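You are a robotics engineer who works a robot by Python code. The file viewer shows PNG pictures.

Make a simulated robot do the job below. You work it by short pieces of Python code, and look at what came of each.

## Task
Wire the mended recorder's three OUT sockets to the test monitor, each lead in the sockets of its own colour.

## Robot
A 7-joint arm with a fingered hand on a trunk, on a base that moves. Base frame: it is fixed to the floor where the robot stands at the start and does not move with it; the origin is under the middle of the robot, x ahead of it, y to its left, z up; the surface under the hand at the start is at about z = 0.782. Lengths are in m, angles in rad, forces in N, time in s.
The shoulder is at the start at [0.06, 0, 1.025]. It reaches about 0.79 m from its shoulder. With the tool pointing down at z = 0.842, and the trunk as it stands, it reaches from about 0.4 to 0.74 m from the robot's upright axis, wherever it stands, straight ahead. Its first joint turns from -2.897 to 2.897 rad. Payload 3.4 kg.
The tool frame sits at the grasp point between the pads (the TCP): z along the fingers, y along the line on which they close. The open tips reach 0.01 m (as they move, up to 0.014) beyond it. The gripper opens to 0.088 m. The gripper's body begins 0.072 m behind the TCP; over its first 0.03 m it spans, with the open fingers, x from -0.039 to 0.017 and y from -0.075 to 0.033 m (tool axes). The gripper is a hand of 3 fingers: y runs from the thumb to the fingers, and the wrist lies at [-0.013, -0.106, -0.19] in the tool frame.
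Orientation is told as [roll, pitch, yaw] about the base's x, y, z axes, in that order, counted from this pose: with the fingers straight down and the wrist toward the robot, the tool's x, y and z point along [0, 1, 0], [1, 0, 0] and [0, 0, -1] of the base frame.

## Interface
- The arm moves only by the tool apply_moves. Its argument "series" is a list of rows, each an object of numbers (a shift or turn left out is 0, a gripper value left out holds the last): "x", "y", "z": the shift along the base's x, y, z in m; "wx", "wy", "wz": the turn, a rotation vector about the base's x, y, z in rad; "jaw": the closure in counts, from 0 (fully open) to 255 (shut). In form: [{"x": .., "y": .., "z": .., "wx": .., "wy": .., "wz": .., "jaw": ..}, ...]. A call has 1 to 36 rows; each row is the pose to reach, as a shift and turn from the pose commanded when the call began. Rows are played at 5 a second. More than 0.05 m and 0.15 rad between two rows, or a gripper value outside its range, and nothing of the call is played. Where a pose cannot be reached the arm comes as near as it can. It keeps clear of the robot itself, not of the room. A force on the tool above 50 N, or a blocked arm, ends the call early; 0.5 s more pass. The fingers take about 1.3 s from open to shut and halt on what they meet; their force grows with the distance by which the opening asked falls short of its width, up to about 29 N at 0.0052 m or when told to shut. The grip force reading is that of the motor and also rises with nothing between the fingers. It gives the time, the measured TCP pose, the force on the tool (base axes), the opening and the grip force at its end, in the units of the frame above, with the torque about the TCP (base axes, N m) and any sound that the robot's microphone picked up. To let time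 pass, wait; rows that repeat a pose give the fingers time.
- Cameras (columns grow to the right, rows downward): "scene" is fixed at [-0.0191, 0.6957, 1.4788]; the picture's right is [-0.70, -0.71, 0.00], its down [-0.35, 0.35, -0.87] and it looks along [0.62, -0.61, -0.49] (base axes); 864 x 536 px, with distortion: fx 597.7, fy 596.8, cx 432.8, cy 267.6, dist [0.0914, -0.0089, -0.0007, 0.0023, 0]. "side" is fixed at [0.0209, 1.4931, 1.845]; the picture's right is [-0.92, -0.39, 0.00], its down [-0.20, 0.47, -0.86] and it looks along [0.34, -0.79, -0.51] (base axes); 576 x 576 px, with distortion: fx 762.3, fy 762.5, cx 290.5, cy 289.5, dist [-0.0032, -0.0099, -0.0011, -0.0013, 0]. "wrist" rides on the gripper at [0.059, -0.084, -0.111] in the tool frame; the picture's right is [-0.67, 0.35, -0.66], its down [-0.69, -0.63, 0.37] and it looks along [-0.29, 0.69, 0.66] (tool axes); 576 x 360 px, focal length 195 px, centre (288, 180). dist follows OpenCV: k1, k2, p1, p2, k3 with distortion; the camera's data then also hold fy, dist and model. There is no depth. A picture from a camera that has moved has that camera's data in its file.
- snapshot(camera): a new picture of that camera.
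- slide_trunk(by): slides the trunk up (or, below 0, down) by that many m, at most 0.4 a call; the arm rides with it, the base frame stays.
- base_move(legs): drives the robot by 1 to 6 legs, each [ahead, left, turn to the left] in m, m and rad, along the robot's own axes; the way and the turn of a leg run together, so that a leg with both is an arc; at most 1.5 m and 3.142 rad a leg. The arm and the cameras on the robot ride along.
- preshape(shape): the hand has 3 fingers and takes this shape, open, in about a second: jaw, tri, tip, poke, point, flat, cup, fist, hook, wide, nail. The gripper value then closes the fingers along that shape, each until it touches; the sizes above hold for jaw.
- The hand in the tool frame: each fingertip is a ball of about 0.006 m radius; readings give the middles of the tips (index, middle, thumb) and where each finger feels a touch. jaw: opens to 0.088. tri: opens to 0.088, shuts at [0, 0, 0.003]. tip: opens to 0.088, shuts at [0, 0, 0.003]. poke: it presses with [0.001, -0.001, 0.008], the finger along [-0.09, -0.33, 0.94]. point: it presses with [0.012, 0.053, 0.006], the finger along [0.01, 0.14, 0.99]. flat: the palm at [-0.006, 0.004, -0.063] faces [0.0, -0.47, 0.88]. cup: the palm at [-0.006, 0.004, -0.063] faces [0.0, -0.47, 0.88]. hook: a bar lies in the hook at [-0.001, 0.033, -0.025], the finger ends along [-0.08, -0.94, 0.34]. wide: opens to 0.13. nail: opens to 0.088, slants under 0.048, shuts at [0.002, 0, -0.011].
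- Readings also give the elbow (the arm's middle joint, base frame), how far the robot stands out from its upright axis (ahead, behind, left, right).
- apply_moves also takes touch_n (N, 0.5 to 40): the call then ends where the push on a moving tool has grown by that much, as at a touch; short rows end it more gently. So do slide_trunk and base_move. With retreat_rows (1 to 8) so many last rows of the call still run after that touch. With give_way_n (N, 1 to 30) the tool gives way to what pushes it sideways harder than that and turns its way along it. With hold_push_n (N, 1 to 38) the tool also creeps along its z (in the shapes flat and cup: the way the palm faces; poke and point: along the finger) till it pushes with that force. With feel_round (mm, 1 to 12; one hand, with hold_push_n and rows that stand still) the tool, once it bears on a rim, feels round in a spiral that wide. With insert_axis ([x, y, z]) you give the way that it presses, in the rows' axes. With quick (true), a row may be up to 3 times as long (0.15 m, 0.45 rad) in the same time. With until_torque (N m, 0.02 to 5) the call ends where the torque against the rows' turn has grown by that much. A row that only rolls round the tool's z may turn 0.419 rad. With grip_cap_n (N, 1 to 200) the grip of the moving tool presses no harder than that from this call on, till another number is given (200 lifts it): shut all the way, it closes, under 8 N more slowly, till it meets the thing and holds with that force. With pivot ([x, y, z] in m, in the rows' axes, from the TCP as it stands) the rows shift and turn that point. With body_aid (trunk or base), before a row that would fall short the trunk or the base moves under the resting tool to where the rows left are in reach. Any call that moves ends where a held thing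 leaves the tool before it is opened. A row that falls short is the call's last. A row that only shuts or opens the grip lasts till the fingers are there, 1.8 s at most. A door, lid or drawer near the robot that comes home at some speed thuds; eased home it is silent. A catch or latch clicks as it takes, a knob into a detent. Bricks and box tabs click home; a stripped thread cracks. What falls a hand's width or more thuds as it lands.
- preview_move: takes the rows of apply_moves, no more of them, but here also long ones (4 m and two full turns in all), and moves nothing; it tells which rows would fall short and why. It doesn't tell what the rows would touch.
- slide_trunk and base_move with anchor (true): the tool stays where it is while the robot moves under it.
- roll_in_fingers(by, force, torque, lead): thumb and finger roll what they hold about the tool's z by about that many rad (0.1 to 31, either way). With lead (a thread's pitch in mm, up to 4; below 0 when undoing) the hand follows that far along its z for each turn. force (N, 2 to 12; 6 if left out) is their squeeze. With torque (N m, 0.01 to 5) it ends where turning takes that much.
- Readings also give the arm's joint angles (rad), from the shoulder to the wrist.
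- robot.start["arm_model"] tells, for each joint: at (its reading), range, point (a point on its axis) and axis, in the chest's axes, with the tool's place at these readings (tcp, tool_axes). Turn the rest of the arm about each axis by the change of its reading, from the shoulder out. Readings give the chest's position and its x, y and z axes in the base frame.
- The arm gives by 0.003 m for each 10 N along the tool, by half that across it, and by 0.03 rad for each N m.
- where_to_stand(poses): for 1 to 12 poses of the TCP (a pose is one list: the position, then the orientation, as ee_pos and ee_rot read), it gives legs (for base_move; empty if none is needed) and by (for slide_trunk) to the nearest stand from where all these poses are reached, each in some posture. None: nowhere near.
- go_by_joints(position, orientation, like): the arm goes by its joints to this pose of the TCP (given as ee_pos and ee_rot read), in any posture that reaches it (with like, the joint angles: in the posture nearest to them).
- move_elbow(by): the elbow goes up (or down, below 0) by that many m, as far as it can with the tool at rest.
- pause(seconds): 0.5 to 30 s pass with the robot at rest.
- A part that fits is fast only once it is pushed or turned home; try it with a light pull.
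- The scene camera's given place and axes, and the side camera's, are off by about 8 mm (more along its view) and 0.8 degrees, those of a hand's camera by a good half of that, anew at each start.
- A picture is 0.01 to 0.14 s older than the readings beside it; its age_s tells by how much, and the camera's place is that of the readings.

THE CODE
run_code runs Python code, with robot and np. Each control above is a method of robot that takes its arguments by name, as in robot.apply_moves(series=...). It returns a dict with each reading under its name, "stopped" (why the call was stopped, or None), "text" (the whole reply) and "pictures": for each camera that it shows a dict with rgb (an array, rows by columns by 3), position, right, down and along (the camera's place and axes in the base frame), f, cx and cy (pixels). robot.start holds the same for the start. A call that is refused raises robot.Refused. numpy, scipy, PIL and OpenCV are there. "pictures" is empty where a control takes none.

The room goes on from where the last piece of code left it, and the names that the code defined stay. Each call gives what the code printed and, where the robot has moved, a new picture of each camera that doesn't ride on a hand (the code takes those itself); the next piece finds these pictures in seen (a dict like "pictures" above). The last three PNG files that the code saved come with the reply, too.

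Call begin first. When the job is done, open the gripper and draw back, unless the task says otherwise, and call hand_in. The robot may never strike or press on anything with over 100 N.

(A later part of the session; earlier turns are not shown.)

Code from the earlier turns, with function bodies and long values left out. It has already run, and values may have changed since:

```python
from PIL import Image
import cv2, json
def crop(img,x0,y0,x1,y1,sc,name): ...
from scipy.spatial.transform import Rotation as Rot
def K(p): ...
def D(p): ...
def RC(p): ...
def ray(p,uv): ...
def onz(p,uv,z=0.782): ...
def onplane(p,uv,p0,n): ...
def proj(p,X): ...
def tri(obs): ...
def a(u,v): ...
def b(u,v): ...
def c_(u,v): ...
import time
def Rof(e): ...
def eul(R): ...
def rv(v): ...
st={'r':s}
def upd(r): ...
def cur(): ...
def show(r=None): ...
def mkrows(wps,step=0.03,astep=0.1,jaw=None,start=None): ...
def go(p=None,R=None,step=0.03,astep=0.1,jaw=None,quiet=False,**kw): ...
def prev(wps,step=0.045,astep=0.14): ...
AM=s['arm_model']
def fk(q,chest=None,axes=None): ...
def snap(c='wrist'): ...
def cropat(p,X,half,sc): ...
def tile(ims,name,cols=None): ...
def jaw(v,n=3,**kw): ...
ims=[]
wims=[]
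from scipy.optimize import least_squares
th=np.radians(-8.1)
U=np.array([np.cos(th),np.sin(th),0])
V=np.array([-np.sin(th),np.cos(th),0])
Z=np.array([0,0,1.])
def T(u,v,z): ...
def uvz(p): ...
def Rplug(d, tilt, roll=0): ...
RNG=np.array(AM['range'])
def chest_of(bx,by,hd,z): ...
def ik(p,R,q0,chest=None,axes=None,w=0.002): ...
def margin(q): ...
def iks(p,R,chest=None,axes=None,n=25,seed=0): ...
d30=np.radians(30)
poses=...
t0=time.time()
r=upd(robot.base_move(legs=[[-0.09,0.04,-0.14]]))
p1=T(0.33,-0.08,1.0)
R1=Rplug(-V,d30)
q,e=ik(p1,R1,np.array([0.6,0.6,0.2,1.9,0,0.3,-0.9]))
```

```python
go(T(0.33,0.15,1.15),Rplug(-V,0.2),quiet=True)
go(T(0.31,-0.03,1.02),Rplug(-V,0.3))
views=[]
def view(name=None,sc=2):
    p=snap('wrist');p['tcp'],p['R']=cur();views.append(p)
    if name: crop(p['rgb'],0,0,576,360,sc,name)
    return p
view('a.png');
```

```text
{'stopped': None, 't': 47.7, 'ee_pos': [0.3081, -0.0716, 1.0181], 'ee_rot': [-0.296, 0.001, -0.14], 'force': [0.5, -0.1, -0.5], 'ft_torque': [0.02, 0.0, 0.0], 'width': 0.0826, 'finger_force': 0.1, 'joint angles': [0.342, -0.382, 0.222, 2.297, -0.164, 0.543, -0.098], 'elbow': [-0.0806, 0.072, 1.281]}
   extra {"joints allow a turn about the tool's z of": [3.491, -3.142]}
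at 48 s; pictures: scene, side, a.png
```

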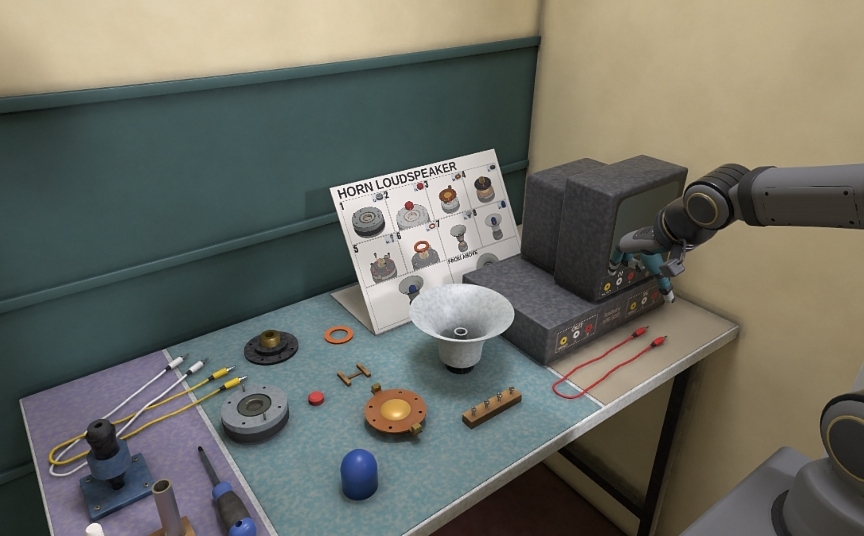

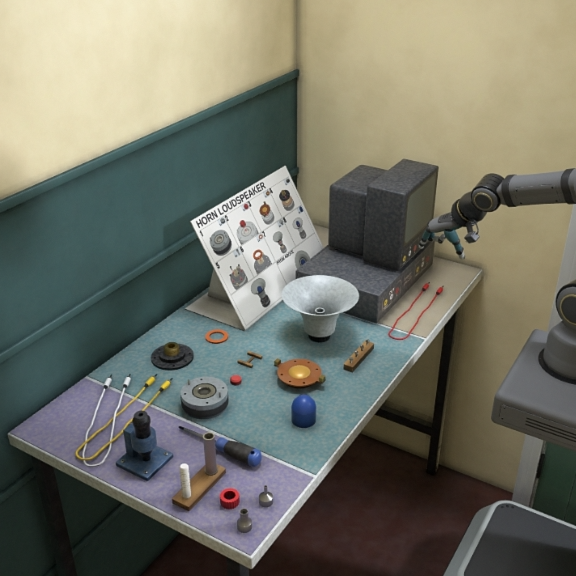

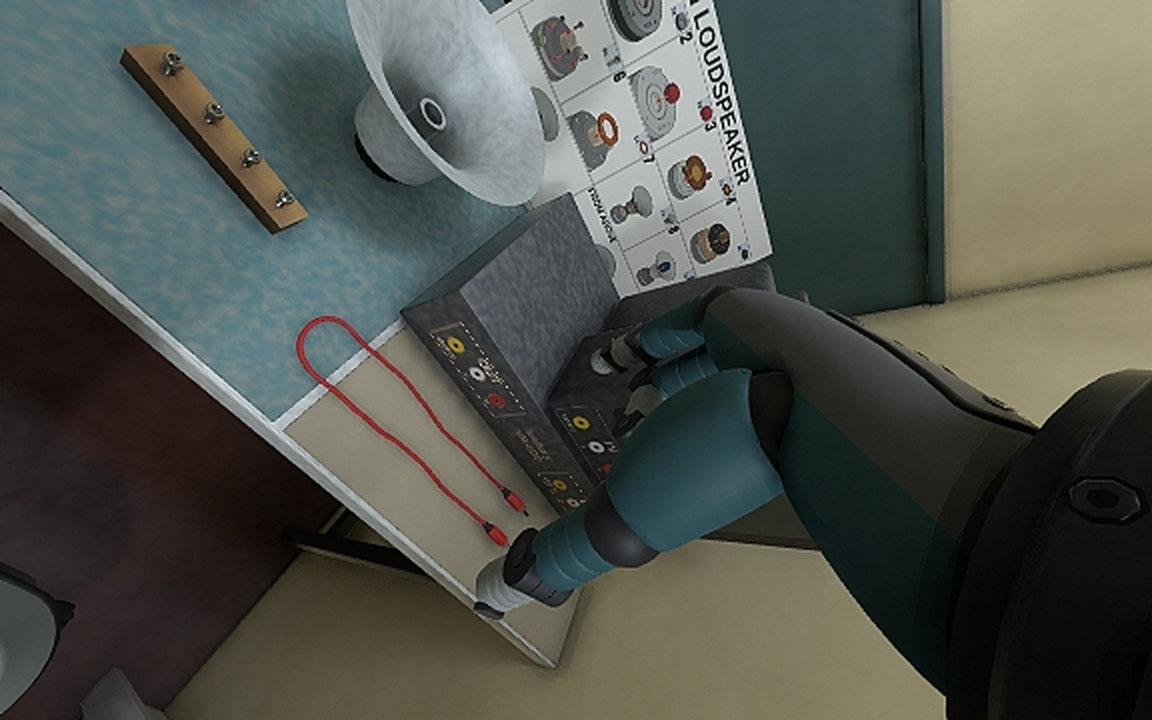

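```python
# coarse hand model: spheres in tool frame
def hand_sph(w=0.083):
    h=w/2+0.006
    return np.array([[0,h,0.003,0.006],[0,-h,0.003,0.006],[0,h+0.006,-0.015,0.008],[0,-h-0.006,-0.015,0.009],[0.003,max(h+0.008,0.035),-0.04,0.01],[0,-max(h+0.005,0.033),-0.045,0.012],[-0.012,0.02,-0.035,0.013],[0,0.02,-0.075,0.024],[-0.012,-0.03,-0.09,0.03],[0.06,-0.09,-0.118,0.024],[-0.013,-0.068,-0.14,0.05],[-0.013,-0.106,-0.19,0.06]])
BOX={'table':((0.314,-0.45,0.74),(0.94,0.76,0.782)),'rec':((0.446,-0.40,0.78),(0.72,0.008,0.865)),'mon':((0.45,-0.37,0.865),(0.69,-0.125,1.10)),'wallR':((-1,-1,0),(2,-0.45,3)),'wallB':((0.94,-1,0),(2,2,3)),'horn':((0.44,0.035,0.78),(0.64,0.235,0.93))}
def bd(P,b):
    lo,hi=np.array(b[0]),np.array(b[1]); d=np.maximum(lo-P,P-hi); return np.linalg.norm(np.maximum(d,0),axis=-1)+np.minimum(d.max(-1),0)
def clear(p,R,w=0.083,q=None):
    H=hand_sph(w);P=uvz(p+H[:,:3]@R.T);rad=H[:,3]
    if q is not None:
        J=fk(q)[0]; ex=np.array([J[i]+(J[i+1]-J[i])*t for i in (1,2,3,4) for t in (0,0.5,1)]); P=np.r_[P,uvz(ex)];rad=np.r_[rad,[0.06]*len(ex)]
    return {k:(round(float((bd(P,b)-rad).min()),3),int((bd(P,b)-rad).argmin())) for k,b in BOX.items() if (bd(P,b)-rad).min()<0.06}
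def dyaw(a): return rv([0,0,a])@U
cand=[(T(0.35,-0.11,0.88),Rplug(-V,0.2,-0.3)),(T(0.35,-0.20,0.93),Rplug(-V,0.2,-0.3)),(T(0.35,-0.25,0.86),Rplug(-V,0.3,0)),(T(0.37,-0.20,0.92),Rplug(dyaw(-0.7),0.4,0)),(T(0.385,-0.16,0.91),Rplug(U,d30,0)),(T(0.385,-0.05,0.85),Rplug(U,d30,0)),(T(0.36,-0.09,0.85),Rplug(dyaw(-0.7),0.4,0))]
q=np.array(st['r']['joint angles'])
for p_,R_ in cand:
    q,e=ik(p_,R_,q);print(q.round(2),round(e,4),clear(p_,R_,q=q), uvz(p_+R_@[-0.013,-0.106,-0.19]))
prev(cand[:4])
```

```text
[ 0.48  0.26  0.16  2.03 -0.16  0.48 -0.3 ] 0.0 {'rec': (0.035, 2), 'mon': (0.034, 4)} [ 0.3045 -0.085   1.0917]
[ 0.7   0.3   0.17  1.79 -0.01  0.67 -0.64] 0.0 {'mon': (0.026, 4)} [ 0.3045 -0.175   1.1417]
[ 1.27  0.47  0.63  2.01 -0.03  0.08 -0.86] 0.0001 {'rec': (0.036, 2), 'mon': (0.035, 4)} [ 0.244  -0.2063  1.0454]
[ 1.72  0.76  1.24  1.84 -0.09  0.62 -1.69] 0.0 {'mon': (0.042, 2)} [ 0.2543 -0.2411  1.1001]
[ 1.58  1.1   1.32  1.59 -0.27  1.07 -2.17] 0.0 {'mon': (0.058, 1)} [ 0.3013 -0.266   1.081 ]
[ 1.52  1.11  1.29  1.93 -0.37  0.69 -2.02] 0.0 {'table': (0.059, 0), 'rec': (0.053, 0), 'horn': (0.059, 0)} [ 0.3013 -0.156   1.021 ]
[ 1.62  0.71  1.2   2.21 -0.09  0.2  -1.59] 0.0 {'table': (0.059, 0), 'rec': (0.048, 2)} [ 0.2443 -0.1311  1.0301]
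every row is in reach
fingertips at the last pose, as now bent (base frame): [[0.373, -0.22, 0.92], [0.328, -0.247, 0.961], [0.298, -0.286, 0.92]]
at 48 s; pictures: scene, side
```

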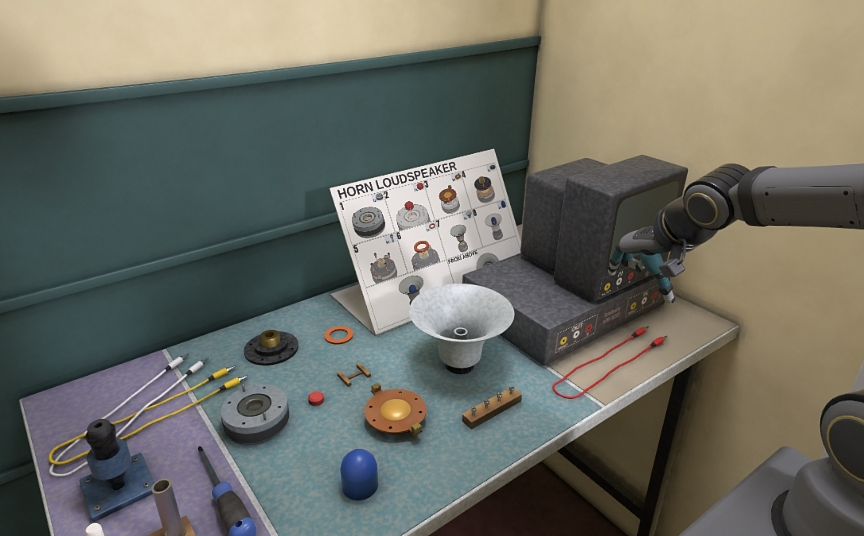

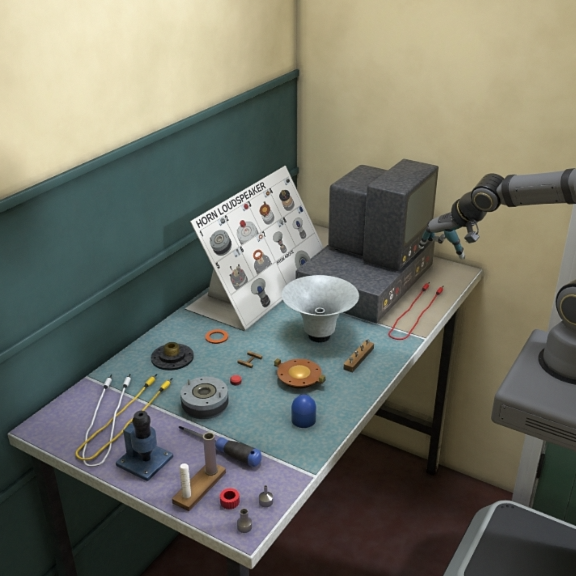

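```python
ims=[]
jaw(120)
for p_,R_ in cand:
    r=go(p_,R_,quiet=True,step=0.025); print(uvz(cur()[0])-uvz(p_),r['joint angles'],uvz(r['elbow']))
    robot.pause(seconds=0.5)
    v=view(); ims.append(Image.fromarray(v['rgb']))
tile(ims,'a.png',2)
```

```text
[-0.003  -0.0017  0.0031] [0.431, 0.239, 0.094, 2.035, -0.122, 0.483, -0.342] [ 0.0556 -0.0033  1.2697]
[ 0.0005 -0.0008 -0.0013] [0.635, 0.293, 0.093, 1.796, 0.028, 0.667, -0.665] [ 0.0581 -0.0287  1.264 ]
[ 0.0007 -0.0002 -0.0018] [1.197, 0.449, 0.541, 2.021, 0.421, 0.07, -1.29] [ 0.039  -0.0896  1.2425]
[ 0.0004 -0.      0.0006] [1.632, 0.627, 1.079, 1.838, 0.206, 0.632, -1.894] [-0.0087 -0.1342  1.2236]
[-0.0008  0.001   0.0016] [1.513, 0.932, 1.148, 1.59, -0.024, 1.054, -2.33] [ 0.0153 -0.1821  1.1655]
[-0.0002 -0.0003 -0.0017] [1.449, 0.932, 1.143, 1.941, -0.021, 0.651, -2.279] [ 0.0285 -0.1777  1.1665]
[-0.0001  0.0009  0.0007] [1.581, 0.651, 1.148, 2.213, 0.227, 0.206, -1.873] [ 0.0001 -0.1378  1.223 ]
at 66 s; pictures: scene, side, a.png
```

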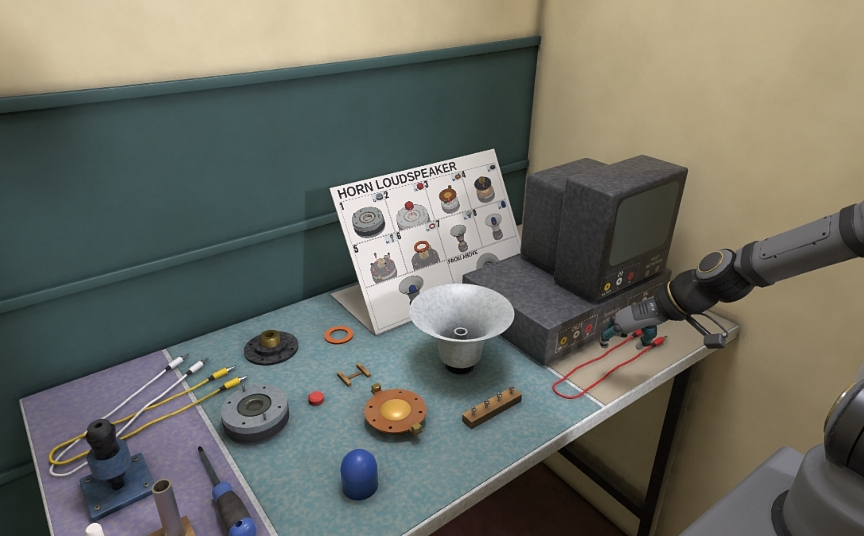

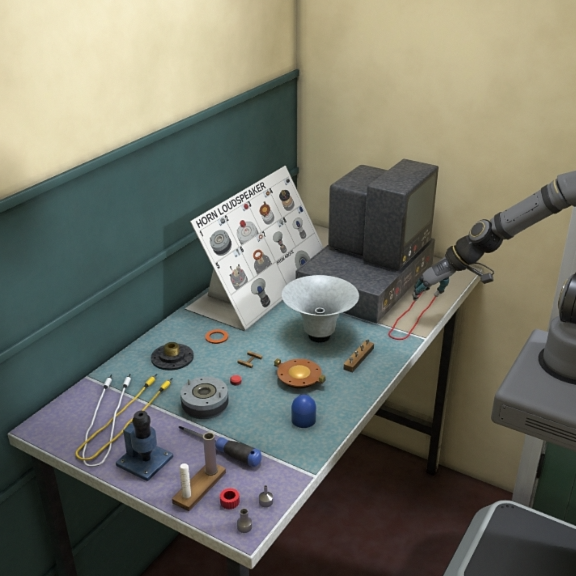

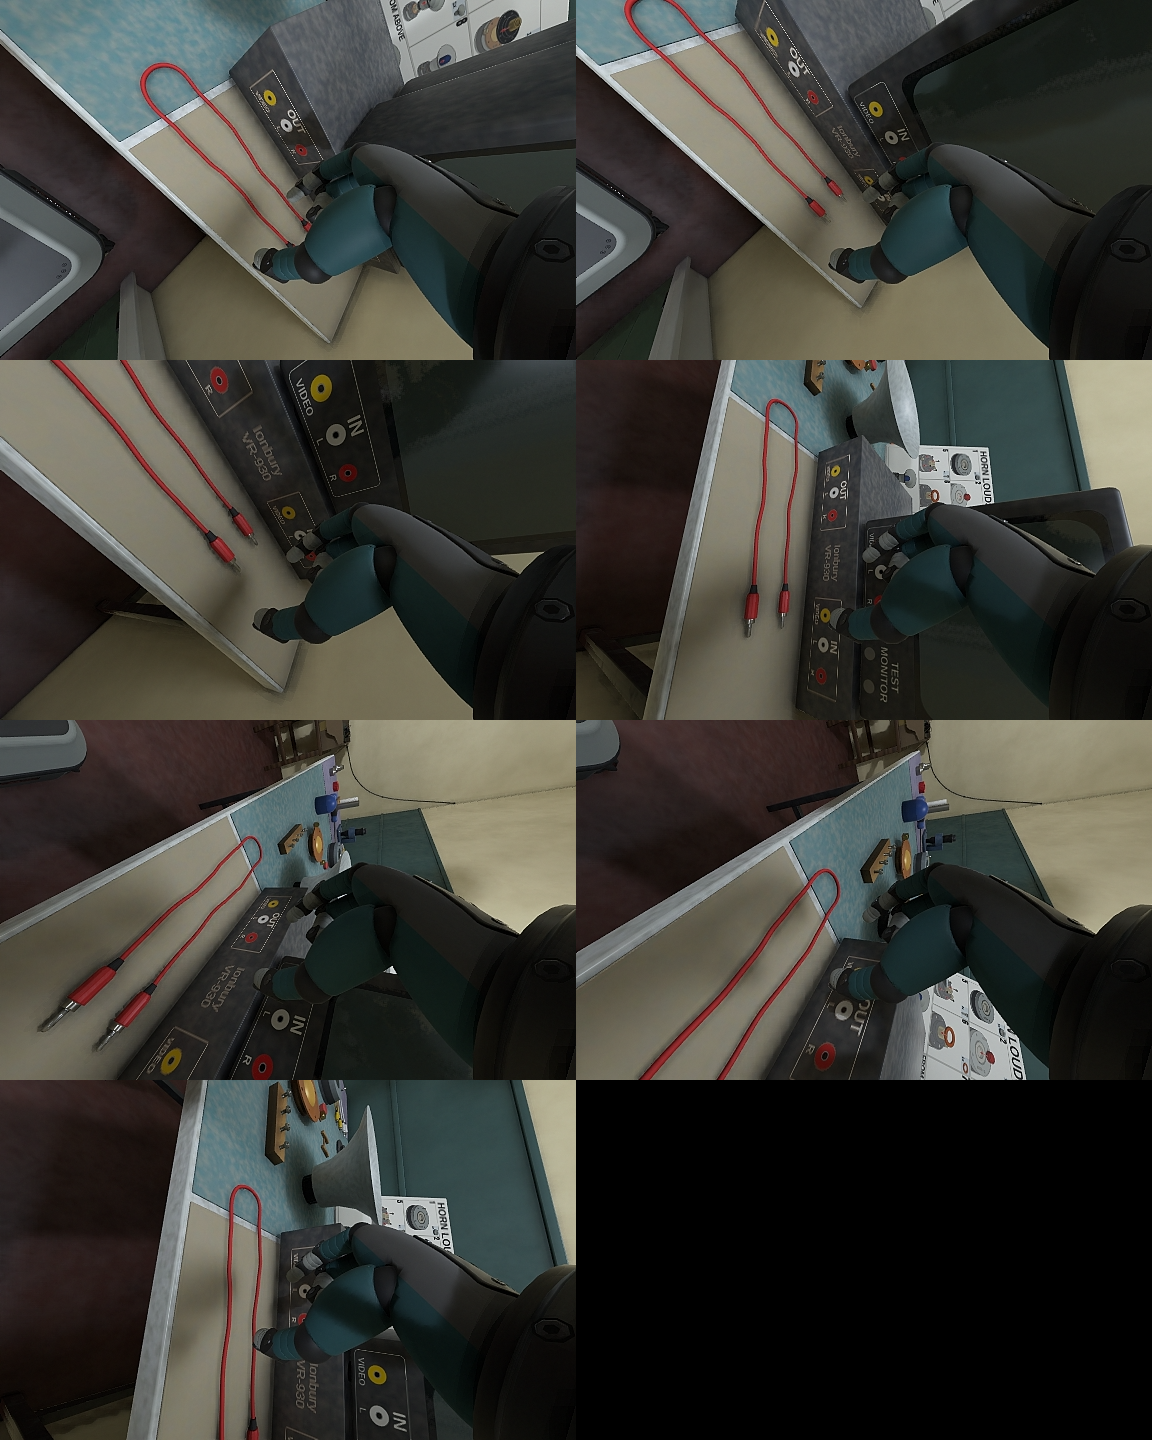

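```python
from PIL import ImageDraw
obs0={0:dict(oY=(228,172),oW=(238.5,187),oR=(248,200),mY=(290,211),mW=(298,224),iY=(279,242)),
1:dict(oY=(270,98),oW=(286,125),oR=(302,150)),
2:dict(oY=(196,37),oW=(219,69),oR=(236,98),mY=(299,109),mW=(316,138)),
3:dict(oR=(219,21),mY=(321,28),mW=(336,75),mR=(348,113),iY=(288,153)),
4:dict(oY=(259,111),oW=(258,132),oR=(256,156),iW=(247,285),iR=(245,316)),
5:dict(oY=(273,183),oW=(263,199),oR=(251,217),iY=(171,340),mW=(280,299),mR=(262,347)),
6:dict(oR=(248,336)),
7:dict(mY=(377,295),mW=(380,336))}
def score(img,col):
    f=img.astype(float);r,g,b_=f[...,0],f[...,1],f[...,2]
    return {'Y':(r+g)/2-b_,'R':r-(g+b_)/2,'W':f.min(-1)}[col]
def ring(img,uv,col,h=20,S=6):
    u,v=int(round(uv[0])),int(round(uv[1]))
    pad=np.pad(img,((h,h),(h,h),(0,0)),mode='edge')[v:v+2*h+1,u:u+2*h+1]
    big=cv2.resize(pad,None,fx=S,fy=S,interpolation=cv2.INTER_CUBIC)
    sc=cv2.GaussianBlur(score(big,col),(0,0),2);c=(2*h+1)*S//2
    loc=sc[c-7*S:c+7*S,c-7*S:c+7*S];hi=np.percentile(loc,90);lo=np.percentile(sc,30)
    m=(sc>(hi+lo)/2).astype(np.uint8)
    cs,_=cv2.findContours(m,cv2.RETR_EXTERNAL,cv2.CHAIN_APPROX_NONE)
    cs=[k for k in cs if len(k)>30]
    k=max(cs,key=lambda k:cv2.pointPolygonTest(cv2.convexHull(k),(c,c),True))
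    e=cv2.fitEllipse(cv2.convexHull(k)) ; mm=cv2.moments(cv2.convexHull(k));cx,cy=mm['m10']/mm['m00'],mm['m01']/mm['m00']
    big=big.copy();cv2.ellipse(big,e,(0,255,0),1);cv2.circle(big,(int(cx),int(cy)),2,(0,255,255),-1)
    return (u-h+(cx+.5)/S-.5,v-h+(cy+.5)/S-.5),Image.fromarray(big),e[1]
obs=[];ims=[]
for i,d in obs0.items():
    for n,uv in d.items():
        c,im,e=ring(views[i]['rgb'],uv,n[1]);obs.append((i,n,c));ImageDraw.Draw(im).text((2,2),f'{i}{n}');ims.append(im.resize((164,164)))
tile(ims,'a.png',7)
for v in views: print(v['R'].T@(v['position']-v['tcp']), Rot.from_matrix(v['R'].T@RC(v).T).as_rotvec())
```

```text
[ 0.0595 -0.0846 -0.1102] [-0.7248  0.8186  2.2839]
[ 0.0584 -0.0855 -0.11  ] [-0.731   0.8208  2.2821]
[ 0.0599 -0.0855 -0.1092] [-0.7286  0.8176  2.282 ]
[ 0.0587 -0.0852 -0.109 ] [-0.7246  0.8203  2.2822]
[ 0.0594 -0.0838 -0.1112] [-0.7257  0.8178  2.2841]
[ 0.0592 -0.0838 -0.1106] [-0.7228  0.8158  2.2859]
[ 0.0593 -0.0841 -0.1107] [-0.7266  0.8164  2.2831]
[ 0.0606 -0.0855 -0.1094] [-0.7305  0.8152  2.2803]
at 66 s; pictures: a.png
```

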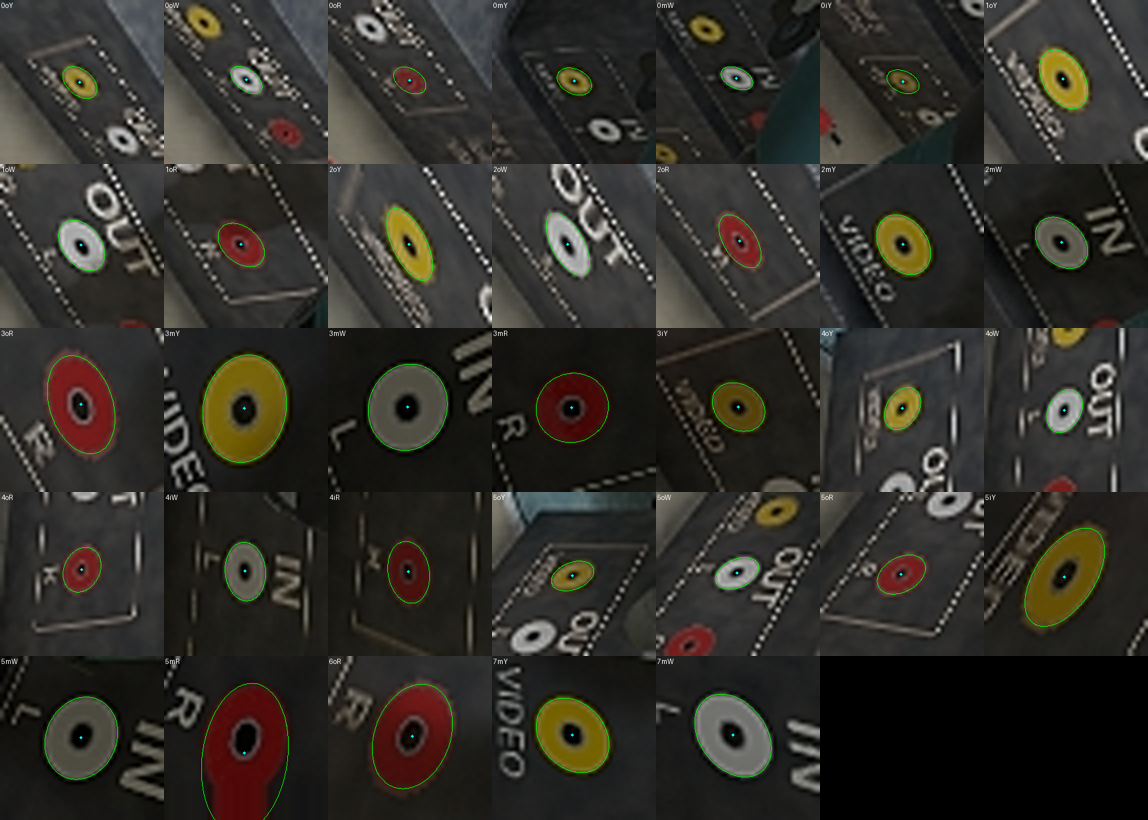

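```python
obs=[(i,n,(c if (i,n)!=(5,'mR') else (262.3,347.4))) for i,n,c in obs]
names=sorted({n for _,n,_ in obs})
tc=np.mean([v['R'].T@(v['position']-v['tcp']) for v in views],0);Rc=Rot.from_matrix([v['R'].T@RC(v).T for v in views]).mean().as_matrix()
def camfix(v,x,mode=0):
    if mode==0: Rw=RC(v).T;o=np.array(v['position'])
    else: Rw=v['R']@Rc;o=v['tcp']+v['R']@tc
    R2=Rw@rv(x[3:6]);o2=o+Rw@x[:3]
    d=dict(v);d.update(position=o2,right=R2[:,0],down=R2[:,1],along=R2[:,2]);return d
X0=np.array([tri([(views[i],c) for i,m,c in obs if m==n])[0] if sum(m==n for _,m,_ in obs)>1 else onplane(*[(views[i],c) for i,m,c in obs if m==n][0],T(0.447,0,0),U) for n in names])
res={}
for mode in (0,1):
    def f(x):
        cams=[camfix(v,x,mode) for v in views];X=x[6:].reshape(-1,3)
        r=[(proj(cams[i],X[names.index(n)])[0]-c)/0.6 for i,n,c in obs]
        return np.r_[np.ravel(r),x[:3]/0.004,x[3:6]/0.008,(X[[names.index('iW'),names.index('iR')]]@U-0.447)/0.01]
    r=least_squares(f,np.r_[np.zeros(6),X0.ravel()],x_scale=0.001);res[mode]=r.x
    print(mode,r.x[:6],'rms',np.sqrt(np.mean(r.fun[:2*len(obs)]**2))*0.6)
    cov=np.linalg.inv(r.jac.T@r.jac);print(np.sqrt(np.diag(cov))[:6],np.sqrt(np.diag(cov))[-3:])
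    for n,X in zip(names,r.x[6:].reshape(-1,3)): print(n,uvz(X))
```

```text
0 [ 0.0014 -0.0039  0.004  -0.0059  0.0019 -0.0003] rms 0.29002979463162276
[0.0013 0.0008 0.001  0.0027 0.0021 0.002 ] [0.0008 0.0007 0.0019]
iR [ 0.447  -0.3132  0.8265]
iW [ 0.447  -0.2785  0.8268]
iY [ 0.447  -0.2437  0.8267]
mR [ 0.4518 -0.2224  0.9016]
mW [ 0.451  -0.1887  0.9018]
mY [ 0.4517 -0.1548  0.9015]
oR [ 0.4476 -0.1116  0.8274]
oW [ 0.4481 -0.0772  0.8275]
oY [ 0.4485 -0.0433  0.8275]
1 [ 0.002  -0.0024  0.0042  0.0007  0.0009 -0.0025] rms 0.3028411925138107
[0.0013 0.0008 0.0009 0.0027 0.0021 0.002 ] [0.0008 0.0007 0.0019]
iR [ 0.447  -0.3133  0.827 ]
iW [ 0.447 -0.279  0.827]
iY [ 0.4479 -0.2436  0.8276]
mR [ 0.4523 -0.2224  0.9024]
mW [ 0.4525 -0.1886  0.9021]
mY [ 0.4527 -0.1546  0.9021]
oR [ 0.4485 -0.1114  0.8273]
oW [ 0.4492 -0.0768  0.8266]
oY [ 0.4494 -0.0427  0.8267]
at 66 s; pictures: none, as the robot has not moved
```

```python
XC=res[1][:6].copy()
def cf(v): return camfix(v,XC,1)
def zoom(img,x0,y0,x1,y1,sc,gain=1.0,grid=10):
    a_=np.clip(img[y0:y1,x0:x1].astype(float)*gain,0,255).astype(np.uint8)
    im=Image.fromarray(a_).resize(((x1-x0)*sc,(y1-y0)*sc),Image.BICUBIC);d=ImageDraw.Draw(im)
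    for x in range((x0//grid+1)*grid,x1,grid): d.line([((x-x0+.5)*sc,0),((x-x0+.5)*sc,6)],fill=(0,255,0));d.text(((x-x0+.5)*sc-8,7),str(x),fill=(0,255,0))
    for y in range((y0//grid+1)*grid,y1,grid): d.line([(0,(y-y0+.5)*sc),(6,(y-y0+.5)*sc)],fill=(0,255,0));d.text((8,(y-y0+.5)*sc-5),str(y),fill=(0,255,0))
    return im
zoom(views[5]['rgb'],25,220,175,345,7,1.6).save('a.png')
tile([zoom(views[4]['rgb'],150,210,230,290,7,1.6),zoom(views[3]['rgb'],195,140,275,220,7,1.6)],'b.png')
def ortho(v,c,half,z,res_=0.00025,gain=1.4,grid=0.01):
    # top view on the plane z; up = +u, left = +v
    n=int(2*half/res_);a_=(np.arange(n)-n/2+.5)*res_
    uu,vv=np.meshgrid(c[0]-a_,c[1]-a_,indexing='ij')
    P=uu[...,None]*U+vv[...,None]*V+z*Z
    m=proj(v,P.reshape(-1,3)).reshape(n,n,2).astype(np.float32)
    im=cv2.remap(v['rgb'],m[...,0],m[...,1],cv2.INTER_CUBIC);im=Image.fromarray(np.clip(im*gain,0,255).astype(np.uint8));d=ImageDraw.Draw(im)
    for k in range(int(np.ceil((c[0]-half)/grid)),int((c[0]+half)/grid)+1):
        y=n/2-(k*grid-c[0])/res_;d.line([(0,y),(8,y)],fill=(0,255,0));d.text((10,y-5),f'{k*grid:.2f}',fill=(0,255,0))
    for k in range(int(np.ceil((c[1]-half)/grid)),int(np.floor((c[1]+half)/grid))+1):
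        x=n/2-(k*grid-c[1])/res_;d.line([(x,0),(x,8)],fill=(0,255,0));d.text((x-14,10),f'{k*grid:.2f}',fill=(0,255,0))
    return im
tile([ortho(cf(views[i]),(0.39,-0.225),0.06,0.7885) for i in (2,3,4,5)],'c.png',2)
```

```text
at 66 s; pictures: a.png, b.png, c.png
```

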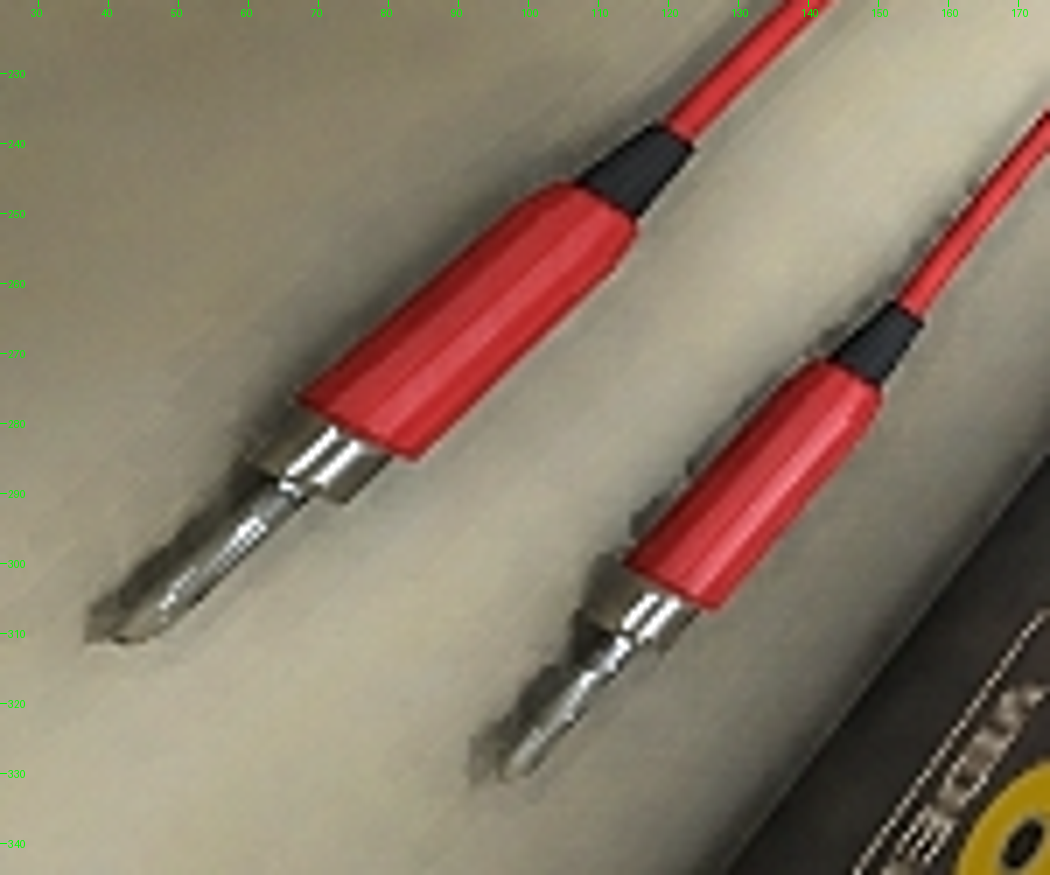

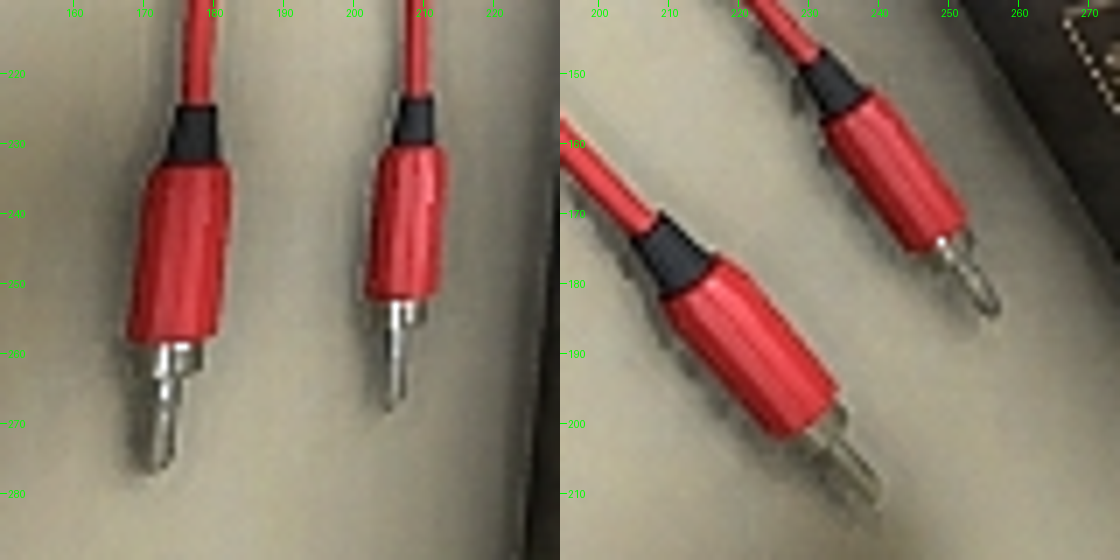

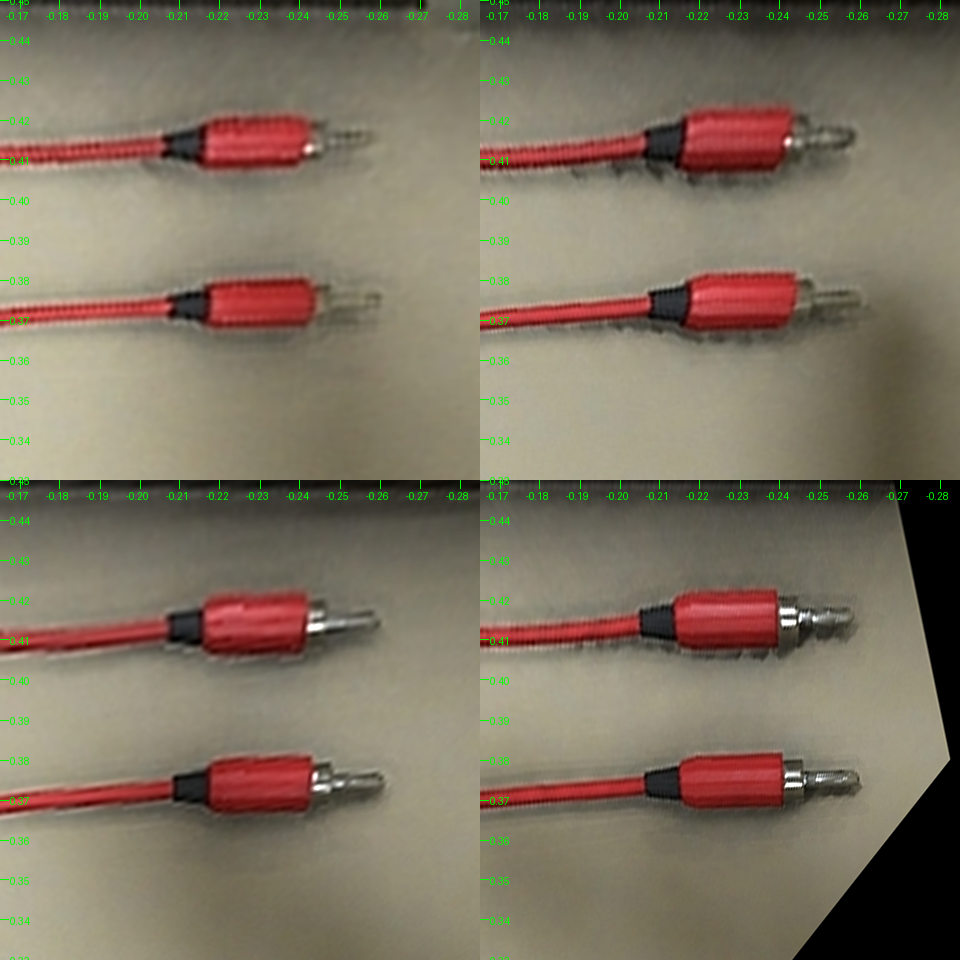

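```python
go(T(0.365,-0.28,0.85),Rplug(-V,d30),quiet=True)
for j in (160,180,200,215,230,180):
    r=jaw(j,2);print(j,r['width'],r['fingertips'])
print(r['text'])
print(clear(T(0.365,-0.29,0.79),Rplug(-V,d30),0.026))
v=view('a.png')
```

```text
160 0.0274 [[0.0023, 0.0123, 0.0016], [-0.0073, -0.002, -0.0411], [0.0008, -0.0146, 0.0005]]
180 0.0251 [[0.0002, 0.0178, 0.0032], [-0.0064, -0.0029, -0.0391], [0.0, -0.0183, 0.0013]]
200 0.0198 [[0.0, 0.0153, 0.0031], [-0.0064, -0.0029, -0.0391], [-0.0006, -0.0163, 0.0017]]
215 0.0115 [[0.0013, 0.0113, 0.0042], [-0.0078, -0.0033, -0.0388], [0.0001, -0.0117, 0.002]]
230 0.0081 [[0.0032, 0.0038, 0.0008], [-0.0068, -0.0027, -0.0434], [0.0003, -0.0037, -0.0007]]
180 0.0244 [[0.0004, 0.0179, 0.0034], [-0.007, -0.0031, -0.0403], [-0.0003, -0.0186, 0.0021]]
t: 74.6
ee_pos: [0.3221, -0.3289, 0.852]
ee_rot: [-0.525, 0.001, -0.14]
force: [-0.1, 0.1, 0.5]
mean force: [-0.11, -0.03, 0.0]
ft_torque: [0.01, 0.02, -0.03]
width: 0.0244
finger_force: 0.1
shape: tip
fingertips: [[0.0004, 0.0179, 0.0034], [-0.007, -0.0031, -0.0403], [-0.0003, -0.0186, 0.0021]]
joint angles: [1.091, 0.515, 0.475, 1.995, 0.646, -0.161, -1.63]
elbow: [0.0426, -0.1045, 1.2355]
joints allow a turn about the tool's z of: [5.934, -2.793]
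trunk travel left (down, up): [-0.497, 0.093]
robot x, y, heading: [-0.0857, 0.0487, -0.145]
stands out: [0.495, 0.276, 0.281, 0.325]
chest position: [-0.0862, 0.0449, 1.0255]
chest axes: [[0.9898, -0.1421, 0.0004], [0.1421, 0.9898, 0.0], [-0.0004, 0.0001, 1.0]]
{'table': (-0.001, 0), 'rec': (0.036, 4), 'mon': (0.042, 7)}
at 75 s; pictures: scene, side, a.png
```

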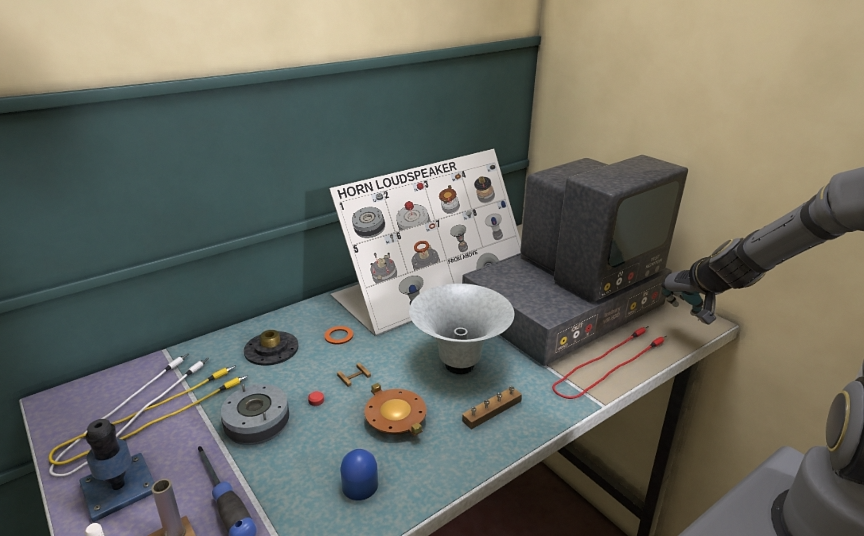

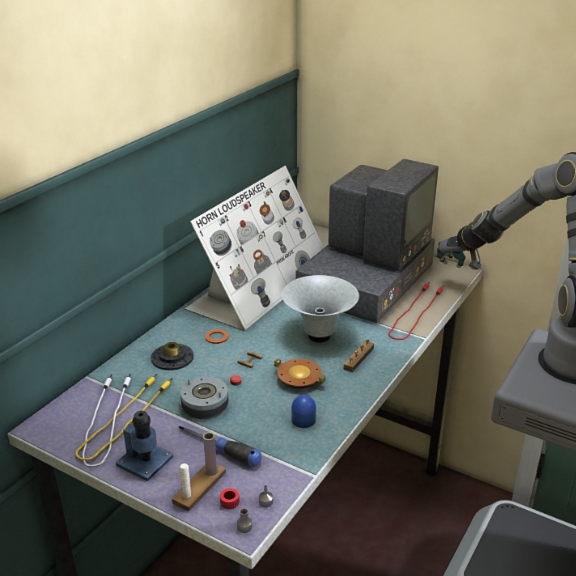

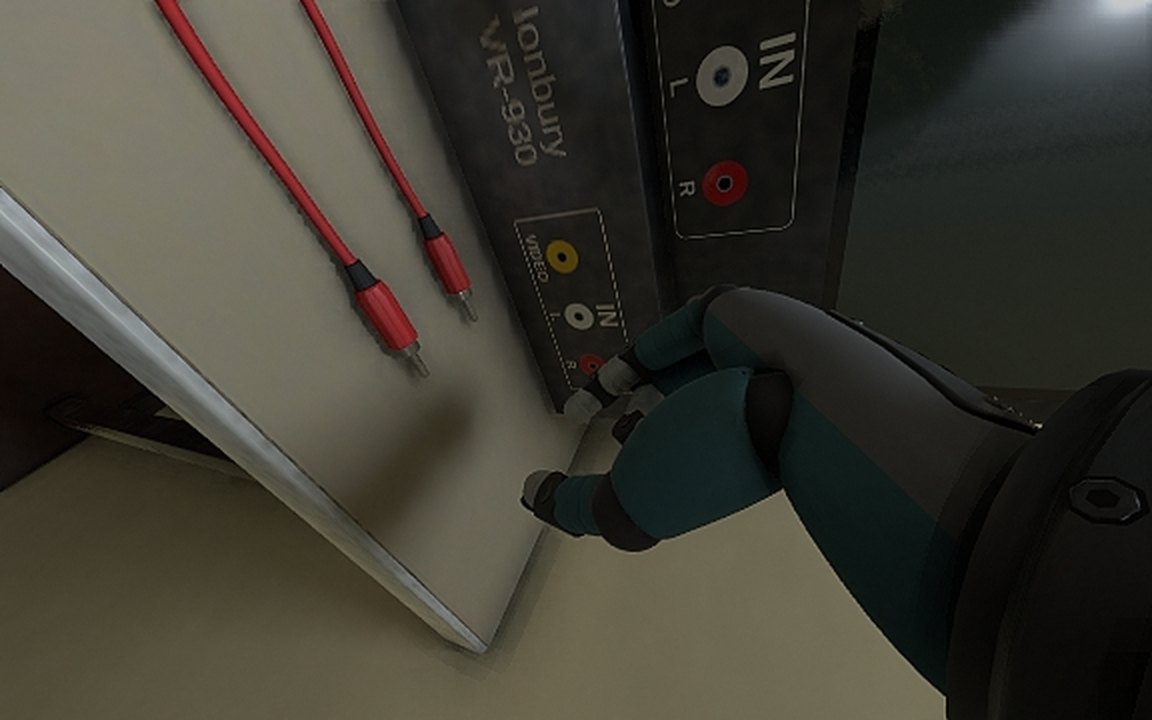

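```python
r=upd(robot.pause(seconds=1));print(r['width'],r['fingertips'])
go(T(0.365,-0.295,0.802),Rplug(-V,d30,0.04),step=0.02)
r=go(T(0.365,-0.295,0.784),None,step=0.001,touch_n=1.5);print(r['text'])
r=upd(robot.pause(seconds=1));print(r['text'])
p_,R_=cur();print(uvz(p_+np.array(r['fingertips'])@R_.T))
v=view('a.png')
```

```text
0.0244 [[0.0004, 0.0179, 0.0034], [-0.007, -0.0031, -0.0403], [-0.0003, -0.0186, 0.0021]]
{'stopped': None, 't': 76.7, 'ee_pos': [0.3196, -0.3442, 0.8015], 'ee_rot': [-0.523, -0.042, -0.14], 'force': [-0.3, 0.0, 0.2], 'ft_torque': [-0.01, -0.01, -0.01], 'width': 0.0244, 'finger_force': 0.1, 'joint angles': [1.267, 0.75, 0.627, 1.958, 0.398, -0.311, -1.564], 'elbow': [0.0273, -0.1574, 1.1968]}
   extra {"joints allow a turn about the tool's z of": [6.109, -2.967]}
{'stopped': "stopped in row 11: the force on the tool changed by as much as was asked; the commanded pose now lies on the row's line, as far along as the tool got", 't': 79.3, 'ee_pos': [0.3212, -0.3433, 0.7926], 'ee_rot': [-0.525, -0.041, -0.137], 'force': [0.2, 0.7, 3.1], 'ft_torque': [0.02, 0.05, -0.07], 'width': 0.0234, 'finger_force': 0.0, 'joint angles': [1.271, 0.782, 0.635, 1.951, 0.401, -0.33, -1.587], 'elbow': [0.0272, -0.1589, 1.1891]}
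   extra {'touch': [None, None, [0.0015, -0.0233, 0.0099]], "joints allow a turn about the tool's z of": [6.109, -2.967], 'stopped in row 11': "the force on the tool changed by as much as was asked; the commanded pose now lies on the row's line, as far along as the tool got"}
t: 79.3
ee_pos: [0.3212, -0.3433, 0.7926]
ee_rot: [-0.525, -0.041, -0.137]
force: [0.2, 0.7, 3.1]
ft_torque: [0.02, 0.05, -0.07]
width: 0.0234
finger_force: 0.0
shape: tip
fingertips: [[0.0004, 0.0179, 0.0034], [-0.007, -0.0031, -0.0403], [-0.0007, -0.02, 0.0034]]
touch: [-, -, [0.0015, -0.0233, 0.0099]]
joint angles: [1.271, 0.782, 0.635, 1.951, 0.401, -0.33, -1.587]
elbow: [0.0272, -0.1589, 1.1891]
joints allow a turn about the tool's z of: [6.109, -2.967]
trunk travel left (down, up): [-0.497, 0.093]
robot x, y, heading: [-0.0857, 0.0487, -0.145]
stands out: [0.495, 0.276, 0.281, 0.34]
chest position: [-0.0858, 0.045, 1.0245]
chest axes: [[0.9898, -0.1421, 0.0006], [0.1421, 0.9898, -0.0001], [-0.0006, 0.0002, 1.0]]
stopped in row 11: the force on the tool changed by as much as was asked; the commanded pose now lies on the row's line, as far along as the tool got
t: 80.3
ee_pos: [0.3208, -0.3435, 0.7927]
ee_rot: [-0.525, -0.041, -0.137]
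force: [0.9, -1.1, 1.8]
mean force: [0.09, -0.4, 1.47]
ft_torque: [-0.03, 0.04, 0.05]
width: 0.0243
finger_force: 0.1
shape: tip
fingertips: [[0.0004, 0.0179, 0.0034], [-0.007, -0.0031, -0.0403], [-0.0006, -0.0204, 0.0024]]
touch: [-, -, [0.0031, -0.022, 0.0099]]
joint angles: [1.274, 0.782, 0.637, 1.953, 0.4, -0.33, -1.587]
elbow: [0.0257, -0.1586, 1.1901]
trunk travel left (down, up): [-0.497, 0.093]
robot x, y, heading: [-0.0857, 0.0486, -0.145]
stands out: [0.495, 0.276, 0.281, 0.34]
chest position: [-0.0857, 0.0448, 1.0244]
chest axes: [[0.9898, -0.1422, 0.0004], [0.1422, 0.9898, 0.0001], [-0.0005, -0.0001, 1.0]]
[[ 0.384  -0.2962  0.7903]
 [ 0.3613 -0.2808  0.8309]
 [ 0.3457 -0.2967  0.7901]]
at 80 s; pictures: scene, side, a.png
```

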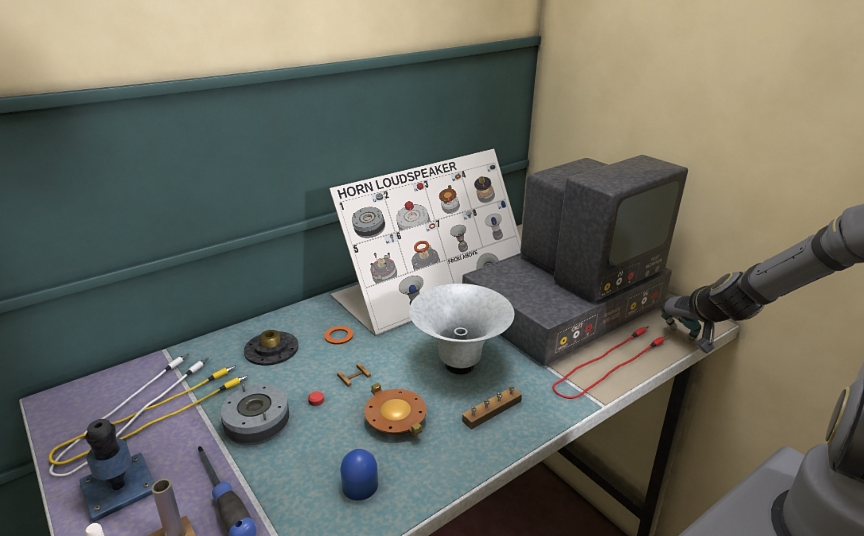

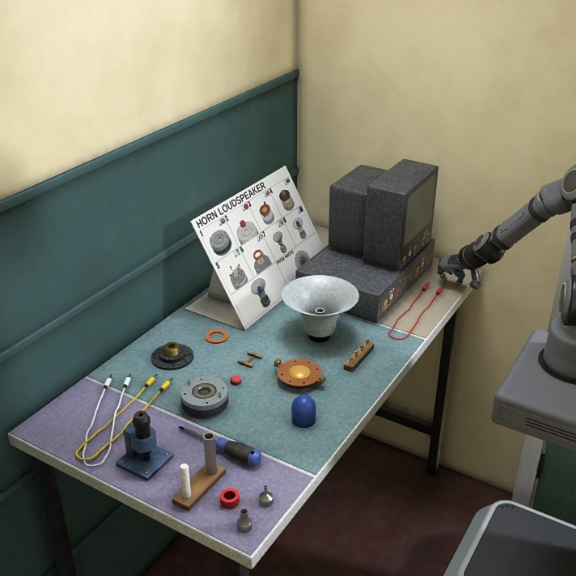

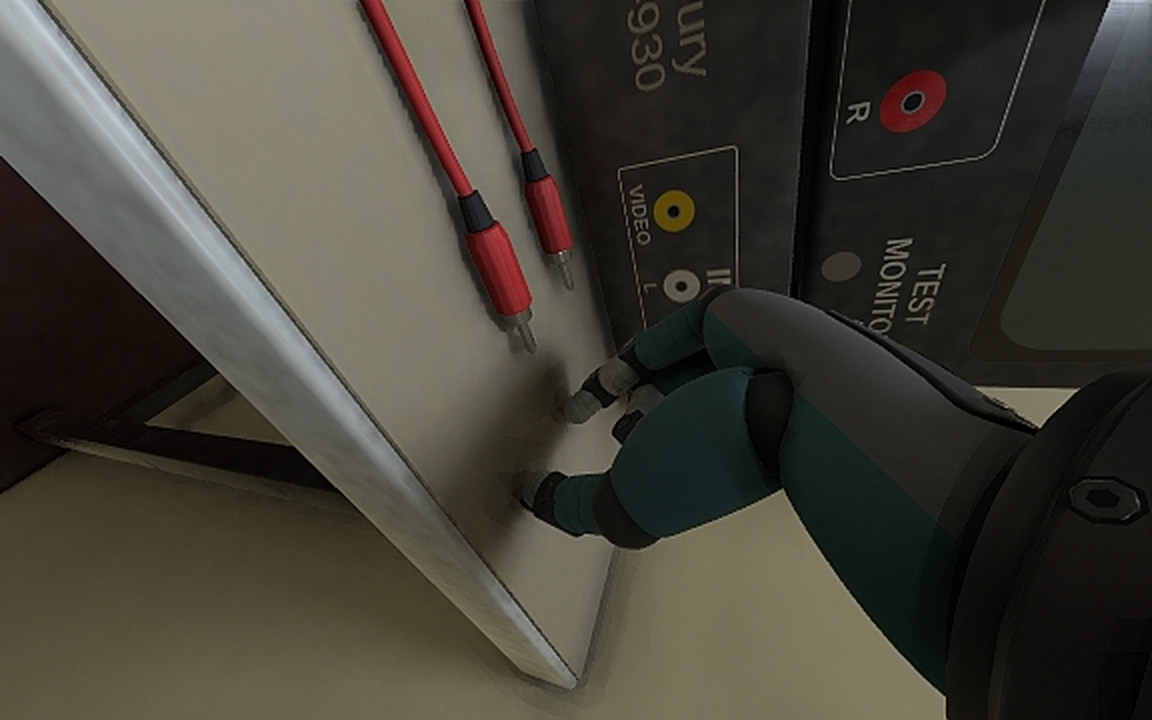

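```python
for i,d in {8:dict(mW=(361,38),mR=(362,92),iY=(281,128),iW=(289,158)),9:dict(mR=(456,50),iY=(337,105),iW=(340,143))}.items():
    for n,uv in d.items():
        c,im,e=ring(views[i]['rgb'],uv,n[1],h=28);obs.append((i,n,c));print(i,n,np.round(c,1),np.round(proj(cf(views[i]),res[1][6:].reshape(-1,3)[names.index(n)])[0]-c,1))
def BA(mode=1,sig=0.6):
    global XC,SOCK
    used=sorted({i for i,_,_ in obs});nv=len(used)
    def f(x):
        dv=x[33:].reshape(-1,6)
        cams={i:camfix(views[i],x[:6]+dv[k],mode) for k,i in enumerate(used)};X=x[6:33].reshape(-1,3)
        r=[(proj(cams[i],X[names.index(n)])[0]-c)/0.25 for i,n,c in obs]
        return np.r_[np.ravel(r),x[:3]/0.004,x[3:6]/0.008,(X[0]@U-0.448)/0.01,dv[:,:3].ravel()/0.0005,dv[:,3:].ravel()/0.002]
    r=least_squares(f,np.r_[res[1][:33],np.zeros(6*nv)],x_scale=0.001)
    cov=np.linalg.inv(r.jac.T@r.jac)
    print(r.x[:6],'rms',np.sqrt(np.mean(r.fun[:2*len(obs)]**2))*0.25,np.sqrt(np.diag(cov))[:6],np.sqrt(np.diag(cov))[30:33])
    XC=r.x[:6].copy();SOCK={n:X for n,X in zip(names,r.x[6:33].reshape(-1,3))}
    for n in names: print(n,uvz(SOCK[n]))
BA(0);BA(1)
tile([ortho(cf(views[i]),(0.39,-0.225),0.06,0.7883) for i in (2,4,8,9)],'c.png',2)
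go(T(0.365,-0.295,0.815),None,quiet=True)
dB=-V*np.cos(0.045)+U*np.sin(0.045)
go(T(0.3745,-0.2275,0.812),Rplug(dB,d30,0),step=0.02)
v=view('a.png')
```

```text
8 mW [360.6  37.5] [-0.8  1.1]
8 mR [362.1  91.1] [-0.4  0.1]
8 iY [280.6 127.8] [-0.1 -0.1]
8 iW [289.1 157.7] [-0.5  1. ]
9 mR [456.1  50.2] [ 1.2 -0. ]
9 iY [336.5 105. ] [0.2 0. ]
9 iW [340.4 142.5] [-0.4  1.6]
[-0.0001 -0.0024  0.0053 -0.0011  0.004  -0.0003] rms 0.06730861734319409 [0.0016 0.0007 0.0009 0.0028 0.0019 0.0028] [0.0007 0.0008 0.0018]
iR [ 0.448  -0.3129  0.8244]
iW [ 0.4463 -0.2776  0.826 ]
iY [ 0.4463 -0.2433  0.8261]
mR [ 0.4514 -0.2224  0.9001]
mW [ 0.4518 -0.1886  0.9001]
mY [ 0.4521 -0.1546  0.9   ]
oR [ 0.4474 -0.1116  0.8264]
oW [ 0.448  -0.0773  0.8262]
oY [ 0.4482 -0.0434  0.8263]
[ 0.0016 -0.0026  0.0046 -0.0012  0.0032 -0.0024] rms 0.06681269679546763 [0.0016 0.0007 0.0009 0.0028 0.0019 0.0028] [0.0007 0.0008 0.0018]
iR [ 0.448  -0.3128  0.8267]
iW [ 0.4469 -0.2779  0.8278]
iY [ 0.4473 -0.2438  0.8277]
mR [ 0.4524 -0.2227  0.9019]
mW [ 0.4527 -0.1887  0.9018]
mY [ 0.4528 -0.1546  0.9018]
oR [ 0.4482 -0.1116  0.8278]
oW [ 0.4486 -0.0774  0.8276]
oY [ 0.4488 -0.0435  0.8277]
{'stopped': None, 't': 82.7, 'ee_pos': [0.3396, -0.2772, 0.8119], 'ee_rot': [-0.524, 0.005, -0.102], 'force': [0.0, 0.2, 0.0], 'ft_torque': [-0.01, 0.01, -0.01], 'width': 0.0249, 'finger_force': 0.1, 'joint angles': [1.086, 0.609, 0.592, 2.082, 0.621, -0.351, -1.618], 'elbow': [0.0509, -0.1205, 1.2222]}
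   extra {"joints allow a turn about the tool's z of": [5.76, -3.142]}
at 83 s; pictures: scene, side, c.png, a.png
```

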